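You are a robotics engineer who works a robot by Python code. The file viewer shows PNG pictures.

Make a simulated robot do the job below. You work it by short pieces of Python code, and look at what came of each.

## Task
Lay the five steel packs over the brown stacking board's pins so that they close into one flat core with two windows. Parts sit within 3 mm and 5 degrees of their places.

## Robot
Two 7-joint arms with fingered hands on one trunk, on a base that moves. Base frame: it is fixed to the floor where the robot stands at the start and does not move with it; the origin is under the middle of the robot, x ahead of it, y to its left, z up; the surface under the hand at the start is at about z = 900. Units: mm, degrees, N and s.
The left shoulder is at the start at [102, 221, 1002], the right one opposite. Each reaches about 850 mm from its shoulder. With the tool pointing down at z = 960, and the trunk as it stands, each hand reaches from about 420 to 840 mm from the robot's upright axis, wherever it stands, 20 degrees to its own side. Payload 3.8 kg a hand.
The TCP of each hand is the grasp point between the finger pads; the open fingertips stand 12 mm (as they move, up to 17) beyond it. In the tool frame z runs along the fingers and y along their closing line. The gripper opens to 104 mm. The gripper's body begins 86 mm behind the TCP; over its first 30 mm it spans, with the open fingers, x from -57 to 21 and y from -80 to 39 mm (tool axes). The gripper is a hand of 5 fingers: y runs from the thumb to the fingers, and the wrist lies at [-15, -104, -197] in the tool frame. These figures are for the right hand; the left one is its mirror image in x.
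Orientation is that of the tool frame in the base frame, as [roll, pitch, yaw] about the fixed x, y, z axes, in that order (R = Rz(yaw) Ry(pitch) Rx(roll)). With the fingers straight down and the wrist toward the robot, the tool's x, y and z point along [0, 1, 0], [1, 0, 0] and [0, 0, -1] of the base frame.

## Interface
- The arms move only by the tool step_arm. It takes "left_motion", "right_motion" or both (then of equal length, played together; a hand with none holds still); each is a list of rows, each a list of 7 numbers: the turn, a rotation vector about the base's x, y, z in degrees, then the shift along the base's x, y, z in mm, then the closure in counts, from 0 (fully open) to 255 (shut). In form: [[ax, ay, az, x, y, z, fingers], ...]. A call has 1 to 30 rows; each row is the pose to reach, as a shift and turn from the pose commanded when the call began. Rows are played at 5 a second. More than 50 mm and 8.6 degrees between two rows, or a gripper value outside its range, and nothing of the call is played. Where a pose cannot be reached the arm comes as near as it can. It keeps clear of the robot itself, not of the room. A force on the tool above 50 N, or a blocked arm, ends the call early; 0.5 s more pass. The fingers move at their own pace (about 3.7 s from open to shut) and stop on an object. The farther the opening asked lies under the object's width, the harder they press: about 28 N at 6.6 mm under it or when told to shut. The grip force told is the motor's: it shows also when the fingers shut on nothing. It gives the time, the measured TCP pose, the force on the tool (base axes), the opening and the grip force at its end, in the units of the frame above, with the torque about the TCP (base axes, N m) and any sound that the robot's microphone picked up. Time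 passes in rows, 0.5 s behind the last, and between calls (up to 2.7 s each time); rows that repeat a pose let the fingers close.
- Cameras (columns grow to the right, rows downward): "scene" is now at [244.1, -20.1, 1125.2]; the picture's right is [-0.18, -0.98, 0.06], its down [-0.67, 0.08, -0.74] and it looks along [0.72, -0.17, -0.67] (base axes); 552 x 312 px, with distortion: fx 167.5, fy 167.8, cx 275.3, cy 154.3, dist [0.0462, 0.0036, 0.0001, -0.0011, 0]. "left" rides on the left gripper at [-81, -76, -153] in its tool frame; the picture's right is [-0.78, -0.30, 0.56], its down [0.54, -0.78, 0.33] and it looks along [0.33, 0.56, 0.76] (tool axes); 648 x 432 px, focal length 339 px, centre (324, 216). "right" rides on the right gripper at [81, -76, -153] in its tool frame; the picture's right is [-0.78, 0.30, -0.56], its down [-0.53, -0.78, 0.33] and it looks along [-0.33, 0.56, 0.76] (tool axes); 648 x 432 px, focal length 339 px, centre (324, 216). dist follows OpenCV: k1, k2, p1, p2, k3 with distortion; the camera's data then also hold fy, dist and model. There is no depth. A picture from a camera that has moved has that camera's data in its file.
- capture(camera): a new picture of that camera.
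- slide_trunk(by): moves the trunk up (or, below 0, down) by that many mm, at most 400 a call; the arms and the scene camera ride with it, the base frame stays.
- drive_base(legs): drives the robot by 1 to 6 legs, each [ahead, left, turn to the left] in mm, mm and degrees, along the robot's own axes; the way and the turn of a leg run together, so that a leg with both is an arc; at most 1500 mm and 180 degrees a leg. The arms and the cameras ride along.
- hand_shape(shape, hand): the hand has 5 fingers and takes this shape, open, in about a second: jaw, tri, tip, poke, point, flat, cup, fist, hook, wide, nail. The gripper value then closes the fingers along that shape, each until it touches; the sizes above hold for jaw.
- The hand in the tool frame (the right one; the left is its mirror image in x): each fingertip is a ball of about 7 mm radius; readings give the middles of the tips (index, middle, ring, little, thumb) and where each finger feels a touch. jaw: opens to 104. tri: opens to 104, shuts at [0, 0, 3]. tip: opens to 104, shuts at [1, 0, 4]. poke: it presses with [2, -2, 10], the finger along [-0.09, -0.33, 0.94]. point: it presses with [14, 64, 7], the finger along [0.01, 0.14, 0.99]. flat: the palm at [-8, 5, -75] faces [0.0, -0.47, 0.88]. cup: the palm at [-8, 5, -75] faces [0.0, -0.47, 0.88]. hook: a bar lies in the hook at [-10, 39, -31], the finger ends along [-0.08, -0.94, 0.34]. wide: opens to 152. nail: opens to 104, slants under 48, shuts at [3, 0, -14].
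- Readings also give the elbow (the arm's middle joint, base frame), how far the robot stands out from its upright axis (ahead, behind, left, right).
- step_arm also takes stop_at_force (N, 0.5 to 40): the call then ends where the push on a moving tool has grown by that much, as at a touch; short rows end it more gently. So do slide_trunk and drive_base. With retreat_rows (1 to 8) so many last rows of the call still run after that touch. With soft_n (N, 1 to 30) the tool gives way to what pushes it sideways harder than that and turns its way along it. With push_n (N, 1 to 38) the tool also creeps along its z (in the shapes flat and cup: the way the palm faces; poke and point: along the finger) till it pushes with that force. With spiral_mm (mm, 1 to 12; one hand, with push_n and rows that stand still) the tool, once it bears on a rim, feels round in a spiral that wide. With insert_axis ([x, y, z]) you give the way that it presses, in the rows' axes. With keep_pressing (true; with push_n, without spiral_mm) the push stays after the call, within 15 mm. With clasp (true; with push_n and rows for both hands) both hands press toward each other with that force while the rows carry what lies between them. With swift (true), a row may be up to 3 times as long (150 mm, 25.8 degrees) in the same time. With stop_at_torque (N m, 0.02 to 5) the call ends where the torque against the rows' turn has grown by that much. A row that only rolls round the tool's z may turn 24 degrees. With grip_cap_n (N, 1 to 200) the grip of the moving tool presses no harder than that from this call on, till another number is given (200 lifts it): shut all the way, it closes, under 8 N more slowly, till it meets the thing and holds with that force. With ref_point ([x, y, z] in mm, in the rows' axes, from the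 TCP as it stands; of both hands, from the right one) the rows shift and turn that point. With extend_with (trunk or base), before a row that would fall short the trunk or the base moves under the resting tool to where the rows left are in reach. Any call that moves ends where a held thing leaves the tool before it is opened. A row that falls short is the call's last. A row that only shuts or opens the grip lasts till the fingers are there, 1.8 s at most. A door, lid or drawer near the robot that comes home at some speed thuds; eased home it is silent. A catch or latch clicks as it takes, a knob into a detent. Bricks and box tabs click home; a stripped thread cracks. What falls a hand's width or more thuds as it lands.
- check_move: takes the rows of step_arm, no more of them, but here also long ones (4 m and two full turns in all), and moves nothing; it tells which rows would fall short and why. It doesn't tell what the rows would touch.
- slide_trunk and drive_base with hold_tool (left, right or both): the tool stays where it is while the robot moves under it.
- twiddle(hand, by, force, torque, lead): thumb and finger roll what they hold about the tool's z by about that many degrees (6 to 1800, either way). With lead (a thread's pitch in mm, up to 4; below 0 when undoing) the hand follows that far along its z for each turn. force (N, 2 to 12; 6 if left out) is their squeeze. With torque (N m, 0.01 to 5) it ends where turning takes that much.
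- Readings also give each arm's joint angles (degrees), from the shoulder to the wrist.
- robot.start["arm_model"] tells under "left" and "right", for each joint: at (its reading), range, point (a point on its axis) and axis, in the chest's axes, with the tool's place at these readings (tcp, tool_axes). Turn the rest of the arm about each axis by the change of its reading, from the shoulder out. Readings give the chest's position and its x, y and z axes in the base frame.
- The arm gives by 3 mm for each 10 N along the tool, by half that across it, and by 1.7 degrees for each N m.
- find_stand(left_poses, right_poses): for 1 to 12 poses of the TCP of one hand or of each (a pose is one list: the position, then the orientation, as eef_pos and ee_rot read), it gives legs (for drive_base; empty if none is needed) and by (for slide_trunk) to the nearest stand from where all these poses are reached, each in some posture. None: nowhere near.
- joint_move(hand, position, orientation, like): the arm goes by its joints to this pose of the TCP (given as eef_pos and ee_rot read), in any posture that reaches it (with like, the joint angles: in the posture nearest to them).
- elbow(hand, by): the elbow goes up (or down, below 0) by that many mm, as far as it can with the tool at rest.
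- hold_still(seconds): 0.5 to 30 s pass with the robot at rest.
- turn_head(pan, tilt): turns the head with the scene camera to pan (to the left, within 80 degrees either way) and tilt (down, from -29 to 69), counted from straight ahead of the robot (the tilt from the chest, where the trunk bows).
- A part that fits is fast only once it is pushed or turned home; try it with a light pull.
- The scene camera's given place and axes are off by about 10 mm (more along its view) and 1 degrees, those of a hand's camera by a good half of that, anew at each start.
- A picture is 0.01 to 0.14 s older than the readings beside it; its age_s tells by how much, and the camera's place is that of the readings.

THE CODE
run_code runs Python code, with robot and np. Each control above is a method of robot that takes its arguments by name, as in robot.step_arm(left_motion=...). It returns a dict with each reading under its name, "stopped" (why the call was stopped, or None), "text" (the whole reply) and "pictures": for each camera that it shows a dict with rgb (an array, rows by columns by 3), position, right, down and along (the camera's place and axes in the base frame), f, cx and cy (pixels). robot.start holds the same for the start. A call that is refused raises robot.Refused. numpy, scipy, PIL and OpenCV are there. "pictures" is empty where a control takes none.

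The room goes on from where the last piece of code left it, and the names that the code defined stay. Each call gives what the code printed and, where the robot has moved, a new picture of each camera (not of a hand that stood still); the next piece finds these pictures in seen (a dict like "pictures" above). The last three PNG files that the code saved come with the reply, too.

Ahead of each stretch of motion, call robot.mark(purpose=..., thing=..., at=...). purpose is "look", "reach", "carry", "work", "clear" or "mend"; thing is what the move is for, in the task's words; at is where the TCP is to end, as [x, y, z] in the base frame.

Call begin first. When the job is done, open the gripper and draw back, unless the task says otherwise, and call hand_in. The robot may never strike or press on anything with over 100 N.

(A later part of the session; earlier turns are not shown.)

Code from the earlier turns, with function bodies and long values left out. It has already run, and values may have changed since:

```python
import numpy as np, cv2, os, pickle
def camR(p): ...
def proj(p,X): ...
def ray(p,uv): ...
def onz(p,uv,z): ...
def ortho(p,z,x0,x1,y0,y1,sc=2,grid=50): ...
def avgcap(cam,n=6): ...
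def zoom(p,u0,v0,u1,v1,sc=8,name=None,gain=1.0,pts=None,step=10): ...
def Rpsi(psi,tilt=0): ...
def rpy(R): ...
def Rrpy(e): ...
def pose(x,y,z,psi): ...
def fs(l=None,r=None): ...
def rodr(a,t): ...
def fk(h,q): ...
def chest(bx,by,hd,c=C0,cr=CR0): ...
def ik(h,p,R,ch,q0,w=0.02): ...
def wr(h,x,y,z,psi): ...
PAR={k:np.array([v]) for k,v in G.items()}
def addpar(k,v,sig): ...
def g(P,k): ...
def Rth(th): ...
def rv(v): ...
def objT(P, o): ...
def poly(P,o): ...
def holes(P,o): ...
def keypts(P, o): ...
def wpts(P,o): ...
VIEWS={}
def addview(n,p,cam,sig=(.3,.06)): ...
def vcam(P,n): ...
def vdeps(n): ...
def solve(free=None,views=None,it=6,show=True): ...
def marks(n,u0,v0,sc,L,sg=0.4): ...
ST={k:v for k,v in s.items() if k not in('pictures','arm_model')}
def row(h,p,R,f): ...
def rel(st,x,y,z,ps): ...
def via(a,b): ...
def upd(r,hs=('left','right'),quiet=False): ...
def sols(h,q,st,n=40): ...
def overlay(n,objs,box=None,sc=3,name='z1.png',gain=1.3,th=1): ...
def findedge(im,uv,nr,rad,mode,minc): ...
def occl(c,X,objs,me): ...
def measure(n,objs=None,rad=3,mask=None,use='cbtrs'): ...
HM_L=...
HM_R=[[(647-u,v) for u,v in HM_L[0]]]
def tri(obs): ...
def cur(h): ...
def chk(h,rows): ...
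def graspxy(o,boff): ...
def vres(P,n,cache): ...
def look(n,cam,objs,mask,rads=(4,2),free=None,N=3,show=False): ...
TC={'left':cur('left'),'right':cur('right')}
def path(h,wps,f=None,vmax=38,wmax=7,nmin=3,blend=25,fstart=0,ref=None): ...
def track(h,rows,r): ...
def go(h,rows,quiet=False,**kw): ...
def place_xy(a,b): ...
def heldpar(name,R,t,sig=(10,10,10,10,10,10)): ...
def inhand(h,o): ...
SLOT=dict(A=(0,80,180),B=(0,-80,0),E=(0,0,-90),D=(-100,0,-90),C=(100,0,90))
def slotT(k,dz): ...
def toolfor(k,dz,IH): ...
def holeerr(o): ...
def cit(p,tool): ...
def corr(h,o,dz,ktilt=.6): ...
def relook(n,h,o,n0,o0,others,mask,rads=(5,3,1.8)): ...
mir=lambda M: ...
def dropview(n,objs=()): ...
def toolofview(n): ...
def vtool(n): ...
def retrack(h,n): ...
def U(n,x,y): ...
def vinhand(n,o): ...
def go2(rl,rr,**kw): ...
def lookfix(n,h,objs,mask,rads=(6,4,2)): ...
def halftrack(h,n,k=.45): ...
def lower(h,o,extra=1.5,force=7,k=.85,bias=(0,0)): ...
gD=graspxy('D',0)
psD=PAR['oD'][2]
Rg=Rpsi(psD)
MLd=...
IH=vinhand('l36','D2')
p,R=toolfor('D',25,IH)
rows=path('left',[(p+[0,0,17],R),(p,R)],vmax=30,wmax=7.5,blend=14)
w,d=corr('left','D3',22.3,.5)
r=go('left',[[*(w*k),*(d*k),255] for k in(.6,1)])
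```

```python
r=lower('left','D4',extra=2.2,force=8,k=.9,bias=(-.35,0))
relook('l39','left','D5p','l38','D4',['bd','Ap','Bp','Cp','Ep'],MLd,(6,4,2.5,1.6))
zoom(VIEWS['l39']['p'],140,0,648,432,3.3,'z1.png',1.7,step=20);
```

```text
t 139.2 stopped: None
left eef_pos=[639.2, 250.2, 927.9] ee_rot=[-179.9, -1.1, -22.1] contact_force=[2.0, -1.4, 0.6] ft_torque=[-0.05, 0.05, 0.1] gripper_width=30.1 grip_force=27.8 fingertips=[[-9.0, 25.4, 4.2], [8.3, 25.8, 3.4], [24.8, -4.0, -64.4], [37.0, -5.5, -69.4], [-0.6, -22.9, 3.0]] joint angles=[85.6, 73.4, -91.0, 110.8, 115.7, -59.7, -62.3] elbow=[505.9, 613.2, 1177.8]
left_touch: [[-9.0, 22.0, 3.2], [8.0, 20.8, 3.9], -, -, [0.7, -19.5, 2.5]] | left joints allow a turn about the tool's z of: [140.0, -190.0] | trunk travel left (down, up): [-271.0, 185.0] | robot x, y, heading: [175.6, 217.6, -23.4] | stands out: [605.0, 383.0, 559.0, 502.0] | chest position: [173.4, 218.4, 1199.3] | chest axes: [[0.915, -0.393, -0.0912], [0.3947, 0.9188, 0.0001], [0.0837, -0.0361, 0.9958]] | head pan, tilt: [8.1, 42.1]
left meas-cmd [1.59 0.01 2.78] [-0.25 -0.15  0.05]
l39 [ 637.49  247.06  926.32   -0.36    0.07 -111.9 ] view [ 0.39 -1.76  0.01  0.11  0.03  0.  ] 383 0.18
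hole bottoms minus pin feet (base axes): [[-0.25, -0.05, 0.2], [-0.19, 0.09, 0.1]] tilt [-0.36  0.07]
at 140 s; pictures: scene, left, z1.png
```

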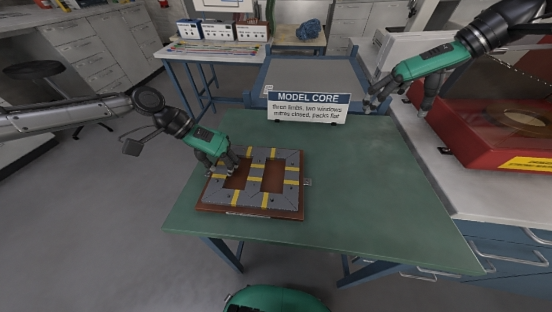

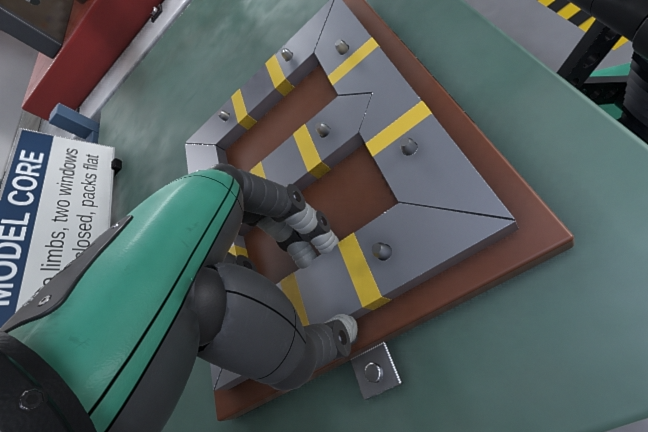

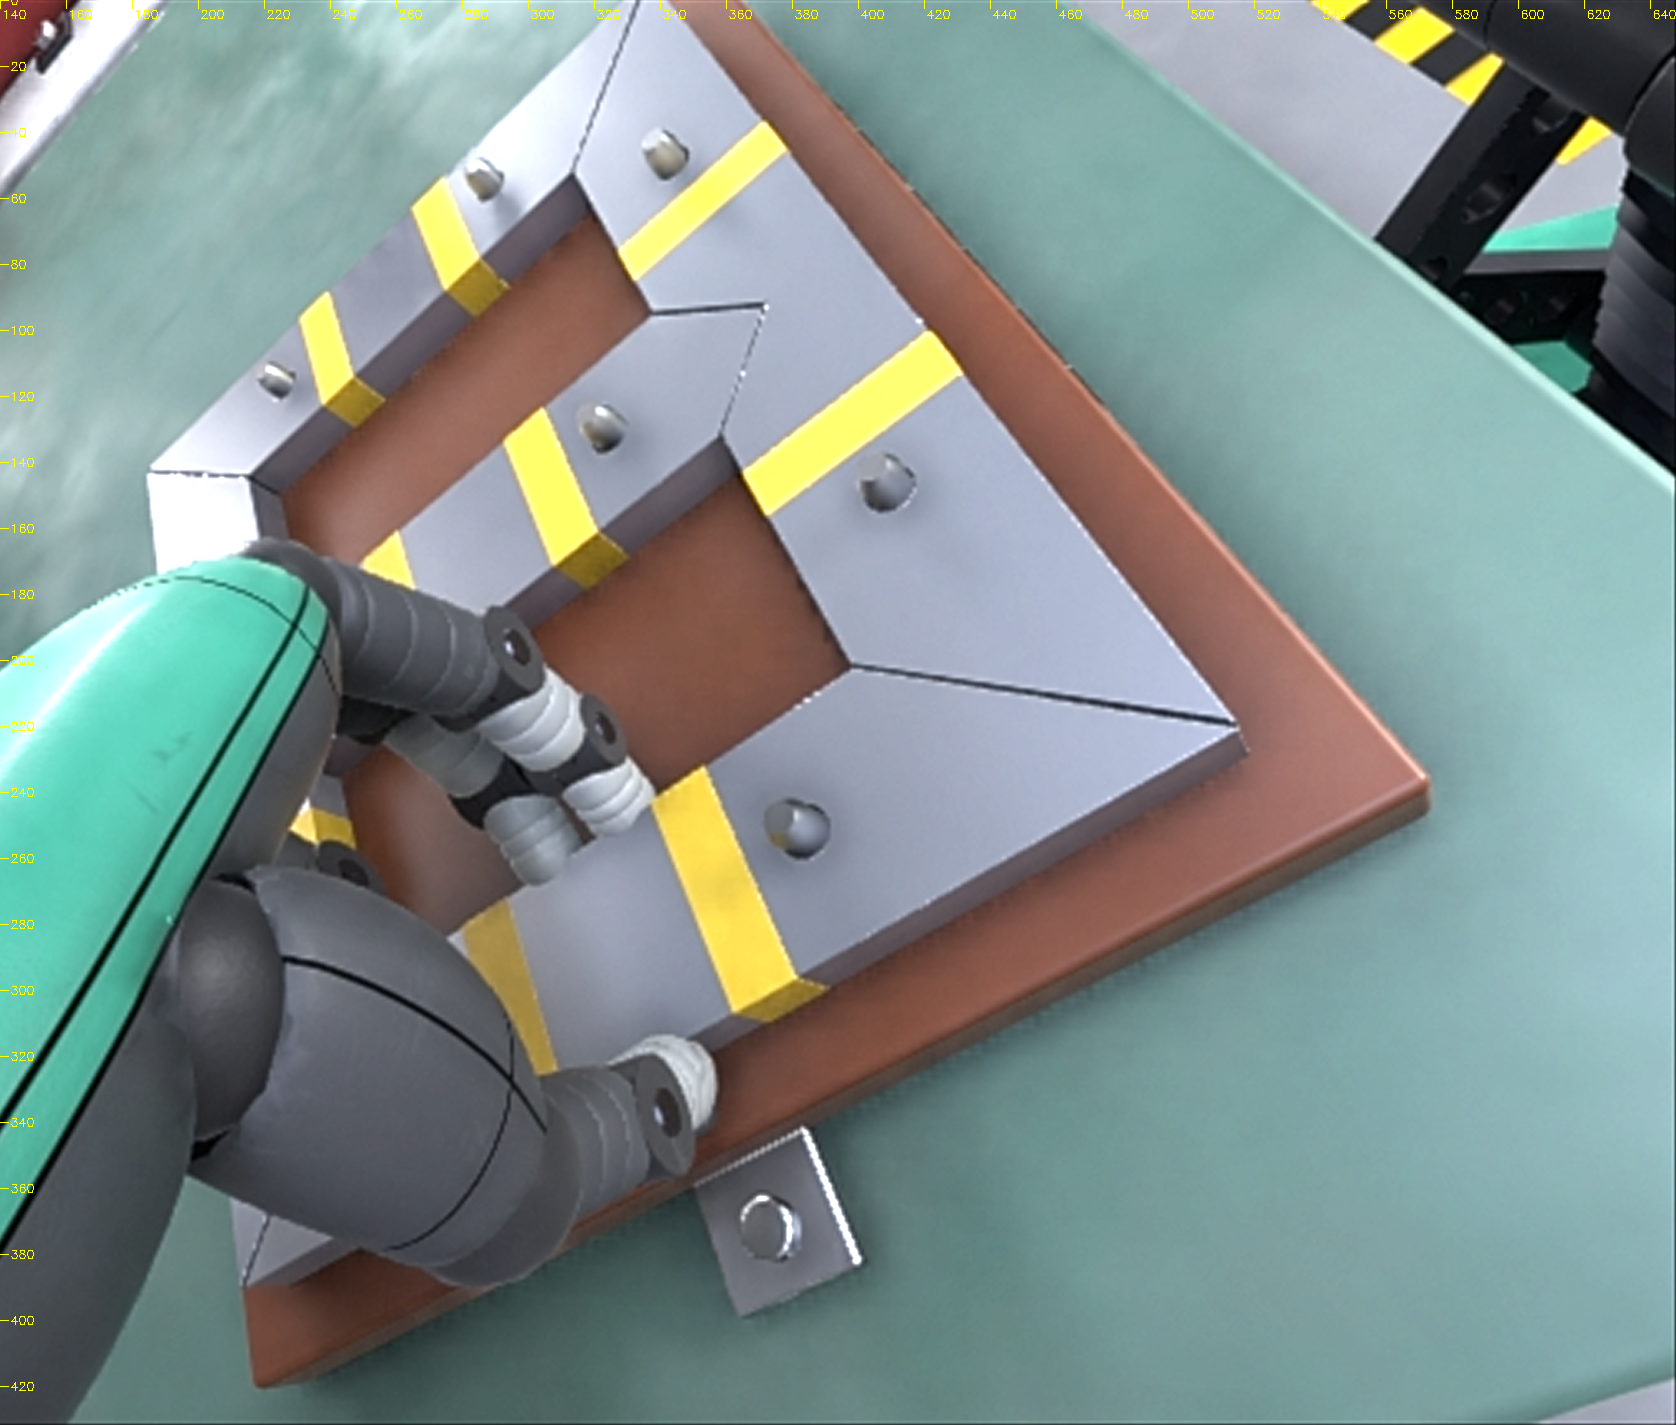

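```python
p,R=TC['left']; Rb,tb=objT(PAR,'bd')
end=p+Rb@[-45,105,135]
c=dict(vcam(PAR,'l39')); c['position']=c['position']+end-p
print(end,proj(c,np.array([[a,b,12] for a in(-120,120) for b in(-100,100)])@Rb.T+tb).round())
wp=[(p+[0,0,55],R),(end,R)]
assert chk('left',path('left',wp,f=0,blend=28,fstart=.35,vmax=26))
robot.mark(purpose='clear',thing='left outer limb pack',at=end.tolist())
r=go('left',[[0,0,0,0,0,0,124]])
r=go('left',path('left',wp,f=0,blend=28,fstart=.3,vmax=26))
for k in 'ABCDE': heldpar(k+'fp',*slotT(k,0),sig=(3,3,3,2,2,3))
F=[k+'fp' for k in 'ABCDE']
lookfix('l40','left',['bd']+F,HM_L); lookfix('r40','right',['bd']+F,HM_R); look('s40','scene',['bd']+F,[],(2,1.5),['vs40'])
fv=['l40','r40','s40']
for i in range(2):
    for n in fv: measure(n,rad=2)
    solve(['o'+o for o in F]+['v'+n for n in fv],fv,show=False)
for k in 'ABCDE':
    v=PAR['o'+k+'fp']; print(k,'offset',((v[:3]-slotT(k,0)[1])@Rb).round(2),'tilt',v[3:5].round(2),'yaw',round((v[5]-PAR['obd'][2]-SLOT[k][2]+180)%360-180,2))
zoom(VIEWS['l40']['p'],290,30,648,400,4,'z1.png',1.6,step=20); zoom(VIEWS['r40']['p'],40,0,340,170,5,'z2.png',1.3,step=20); zoom(VIEWS['s40']['p'],180,80,400,240,7,'z3.png',1.6,step=20);
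```

```text
[ 751.81112847  252.99558757 1060.11531317] [[646. 149.]
 [405. 285.]
 [464.   4.]
 [324. 121.]]
11 rows: every row is in reach
t 144.6 stopped: None
left eef_pos=[638.7, 249.9, 928.3] ee_rot=[-179.9, -1.0, -22.1] contact_force=[0.0, 0.4, 0.0] ft_torque=[-0.01, 0.02, -0.01] gripper_width=53.8 grip_force=0.0 fingertips=[[-9.8, 33.7, 4.7], [8.1, 34.3, 3.6], [24.9, -5.9, -57.2], [36.7, -8.0, -63.0], [-0.3, -35.3, 2.7]] joint angles=[85.6, 73.3, -90.9, 110.8, 115.6, -59.8, -62.2] elbow=[505.9, 613.2, 1177.8]
left_mean force: [0.59, -0.33, -1.05] | right_mean force: [-0.01, 0.11, -0.06] | left joints allow a turn about the tool's z of: [140.0, -190.0] | trunk travel left (down, up): [-272.0, 185.0] | robot x, y, heading: [175.6, 217.6, -23.4] | stands out: [605.0, 383.0, 559.0, 502.0] | chest position: [172.6, 218.4, 1200.0] | chest axes: [[0.915, -0.3931, -0.0909], [0.3947, 0.9188, 0.0], [0.0835, -0.0359, 0.9959]] | head pan, tilt: [8.1, 42.1]
left meas-cmd [ 1.09 -0.29  3.18] [-0.21 -0.05  0.05]
t 148.1 stopped: None
left eef_pos=[751.3, 254.2, 1061.4] ee_rot=[-179.5, -0.9, -22.2] contact_force=[-0.1, 0.3, -0.2] ft_torque=[0.06, -0.04, -0.01] gripper_width=97.4 grip_force=0.1 fingertips=[[-8.9, 57.4, 3.9], [8.3, 59.1, 3.5], [24.1, -7.3, -57.2], [35.6, -8.2, -61.5], [-1.0, -58.3, 0.5]] joint angles=[97.3, 59.2, -82.7, 80.8, 122.7, -83.6, -66.6] elbow=[551.4, 551.6, 1207.7]
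left joints allow a turn about the tool's z of: [100.0, -240.0] | trunk travel left (down, up): [-272.0, 185.0] | robot x, y, heading: [175.6, 217.6, -23.4] | stands out: [605.0, 383.0, 521.0, 501.0] | chest position: [172.5, 218.6, 1200.5] | chest axes: [[0.915, -0.3931, -0.0904], [0.3947, 0.9188, -0.0001], [0.0831, -0.0356, 0.9959]] | head pan, tilt: [8.1, 42.1]
left meas-cmd [-0.51  1.2   1.28] [ 0.2  -0.11 -0.04]
l40 view [ 1.39 -2.35 -0.61  0.09 -0.11  0.03] 614 0.31 tool [ 750.59  252.91 1059.89] cmd [ 751.81  253.   1060.12]
r40 view [-0.34  1.16  1.06  0.    0.16 -0.03] 389 0.23 tool [ 584.28 -197.48 1069.75] cmd [ 585. -200. 1070.]
A offset [-0.2   0.04  0.47] tilt [0.05 0.18] yaw -0.04
B offset [ 0.53 -0.26  0.47] tilt [-0.02  0.34] yaw -0.16
C offset [ 0.8  -0.07  0.65] tilt [ 0.06 -0.02] yaw -0.04
D offset [-0.07 -0.39  0.49] tilt [-0.76  0.1 ] yaw -0.27
E offset [-0.03  0.19  0.54] tilt [-0.24 -0.01] yaw 0.07
at 150 s; pictures: scene, left, z1.png, z2.png, z3.png
```

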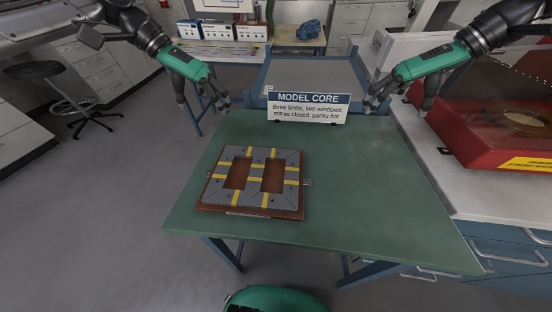

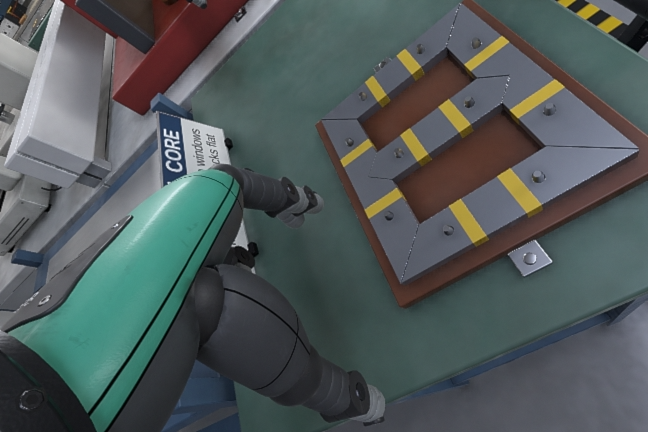

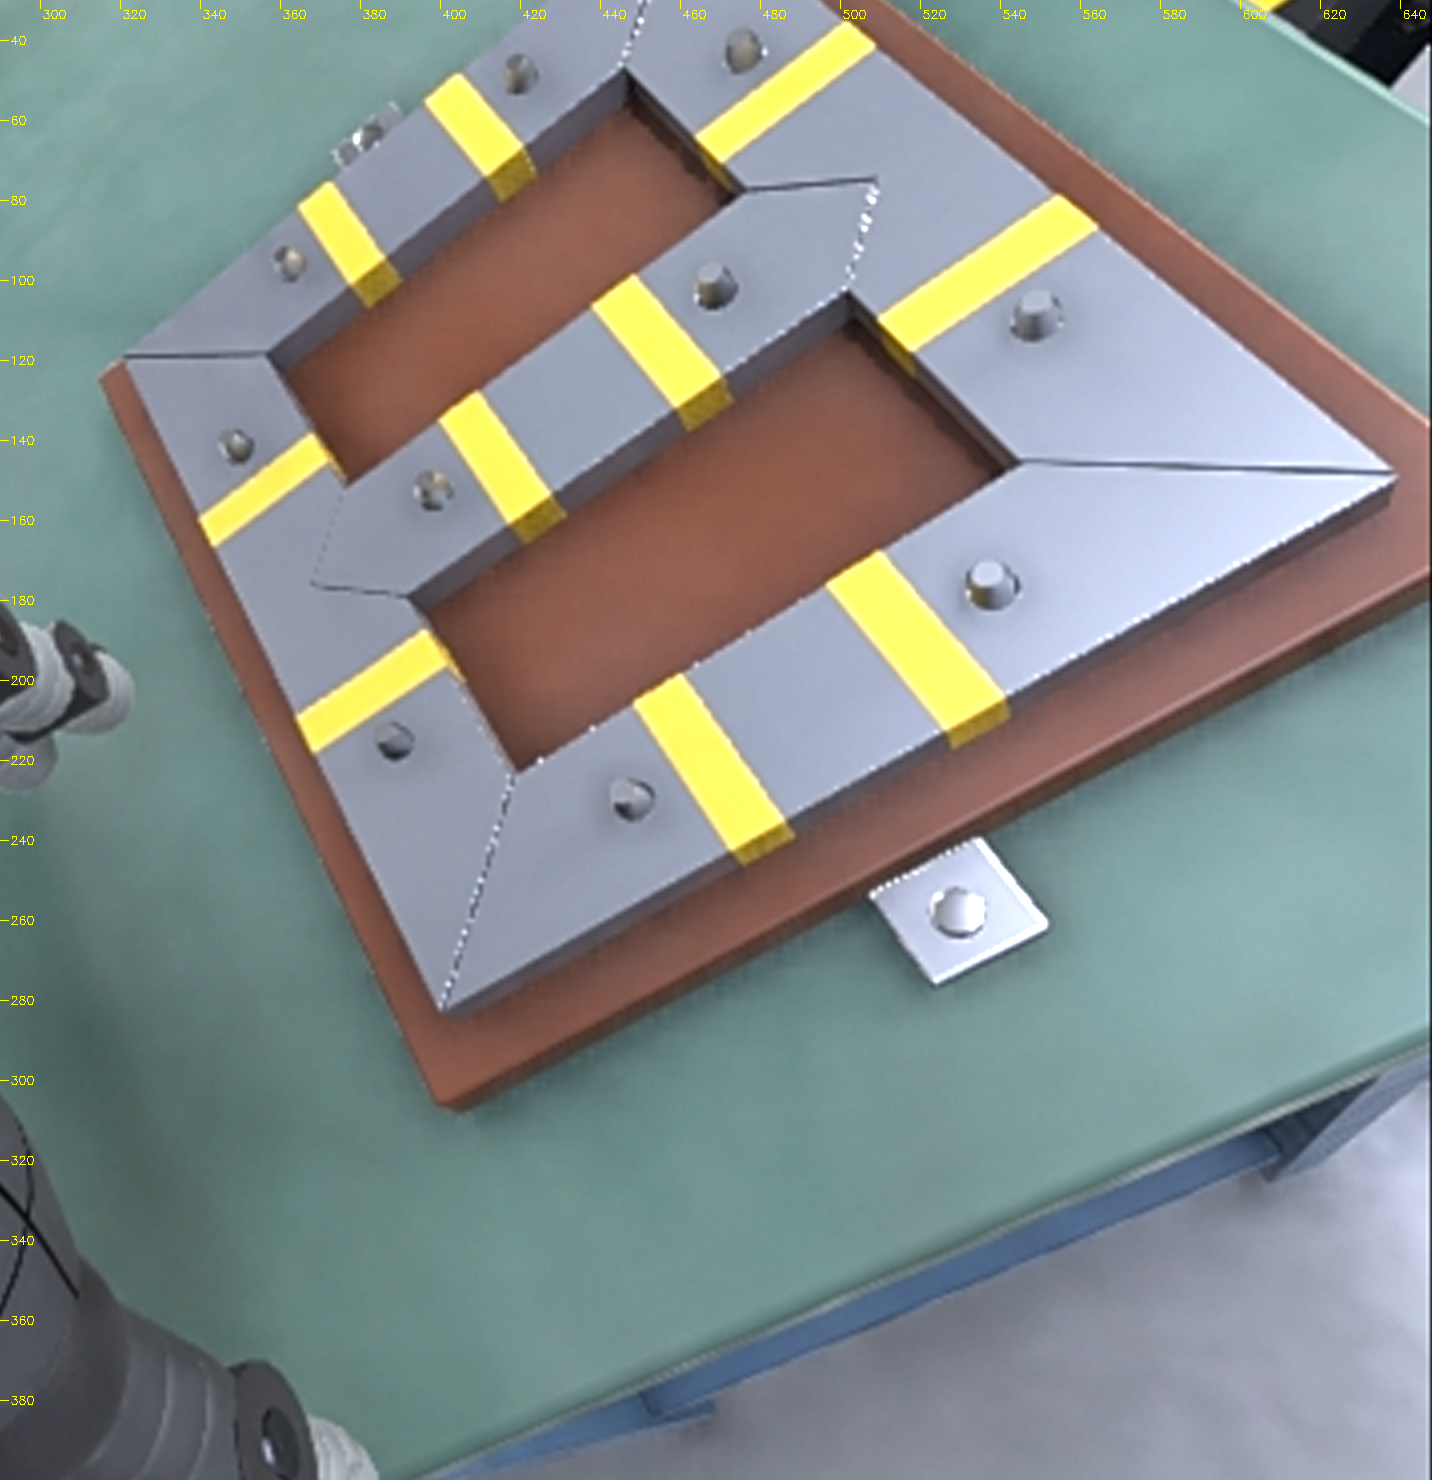

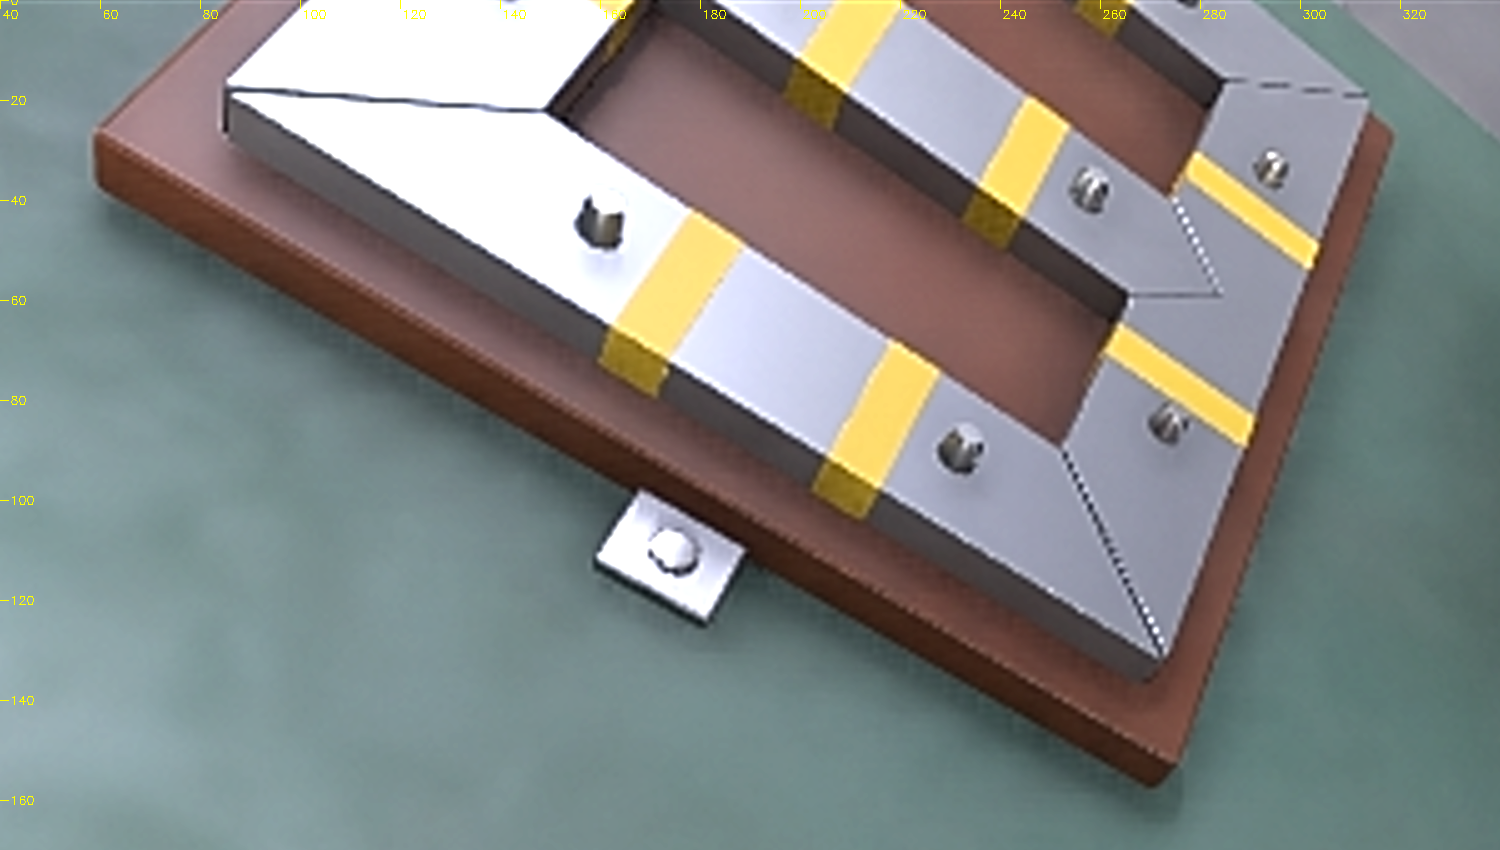

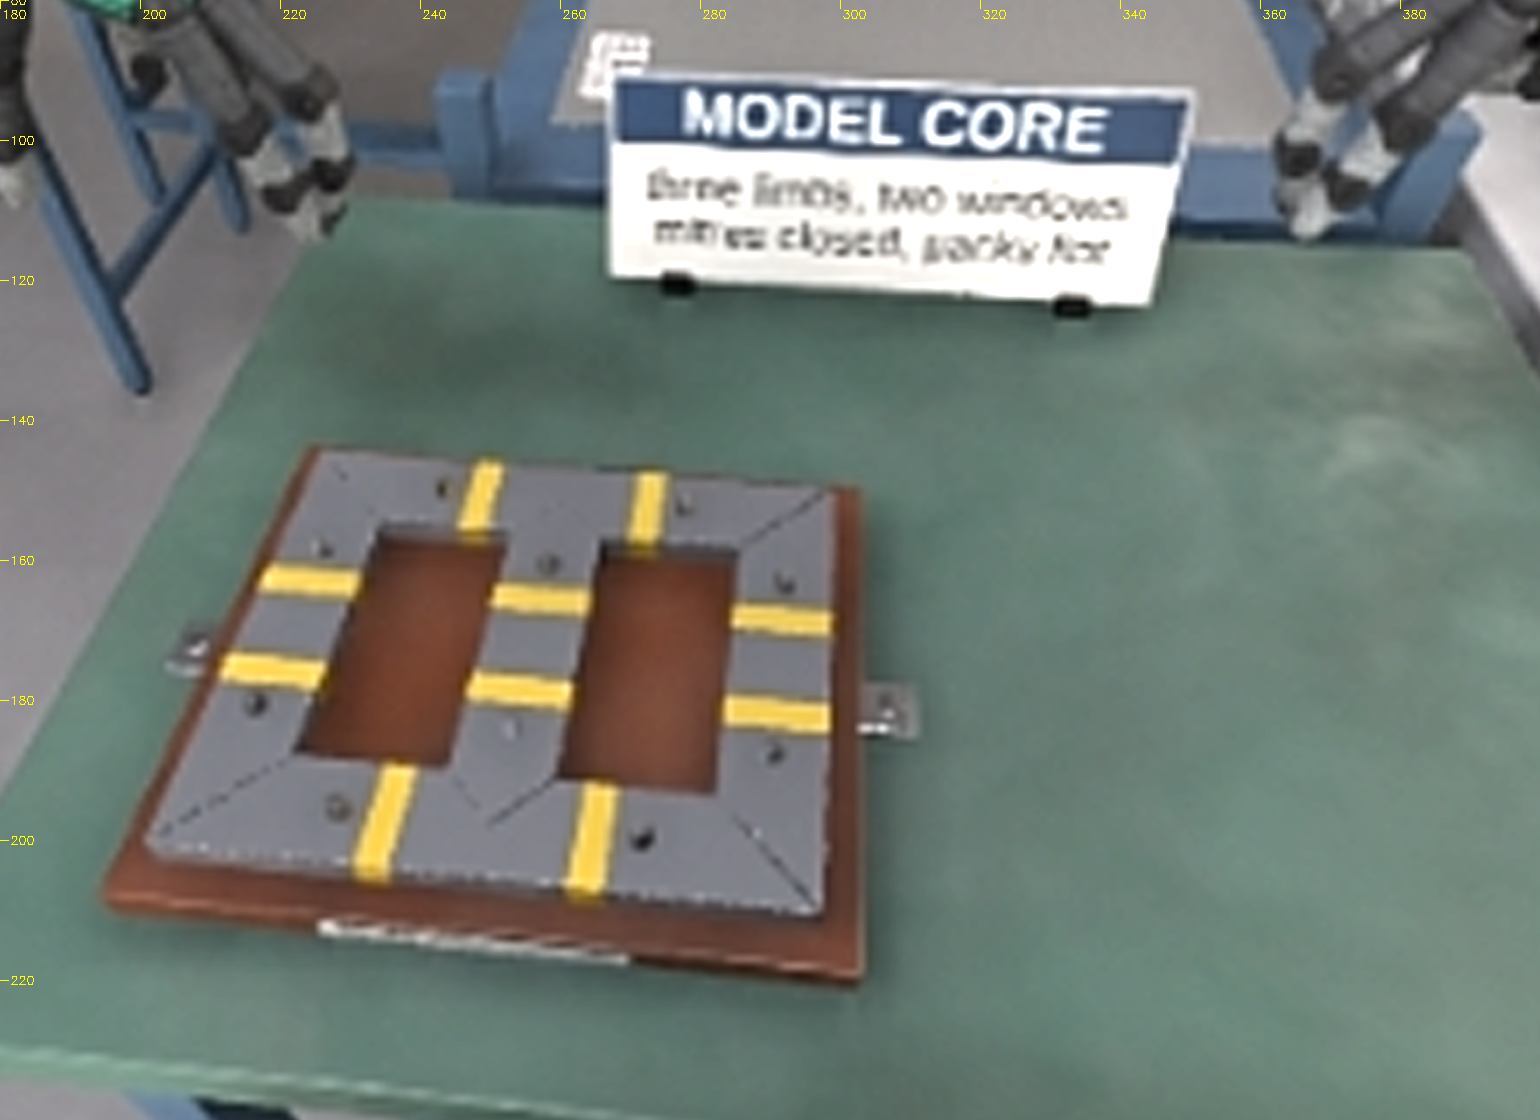

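Request:
hand_in()

```text
Handed in.
```

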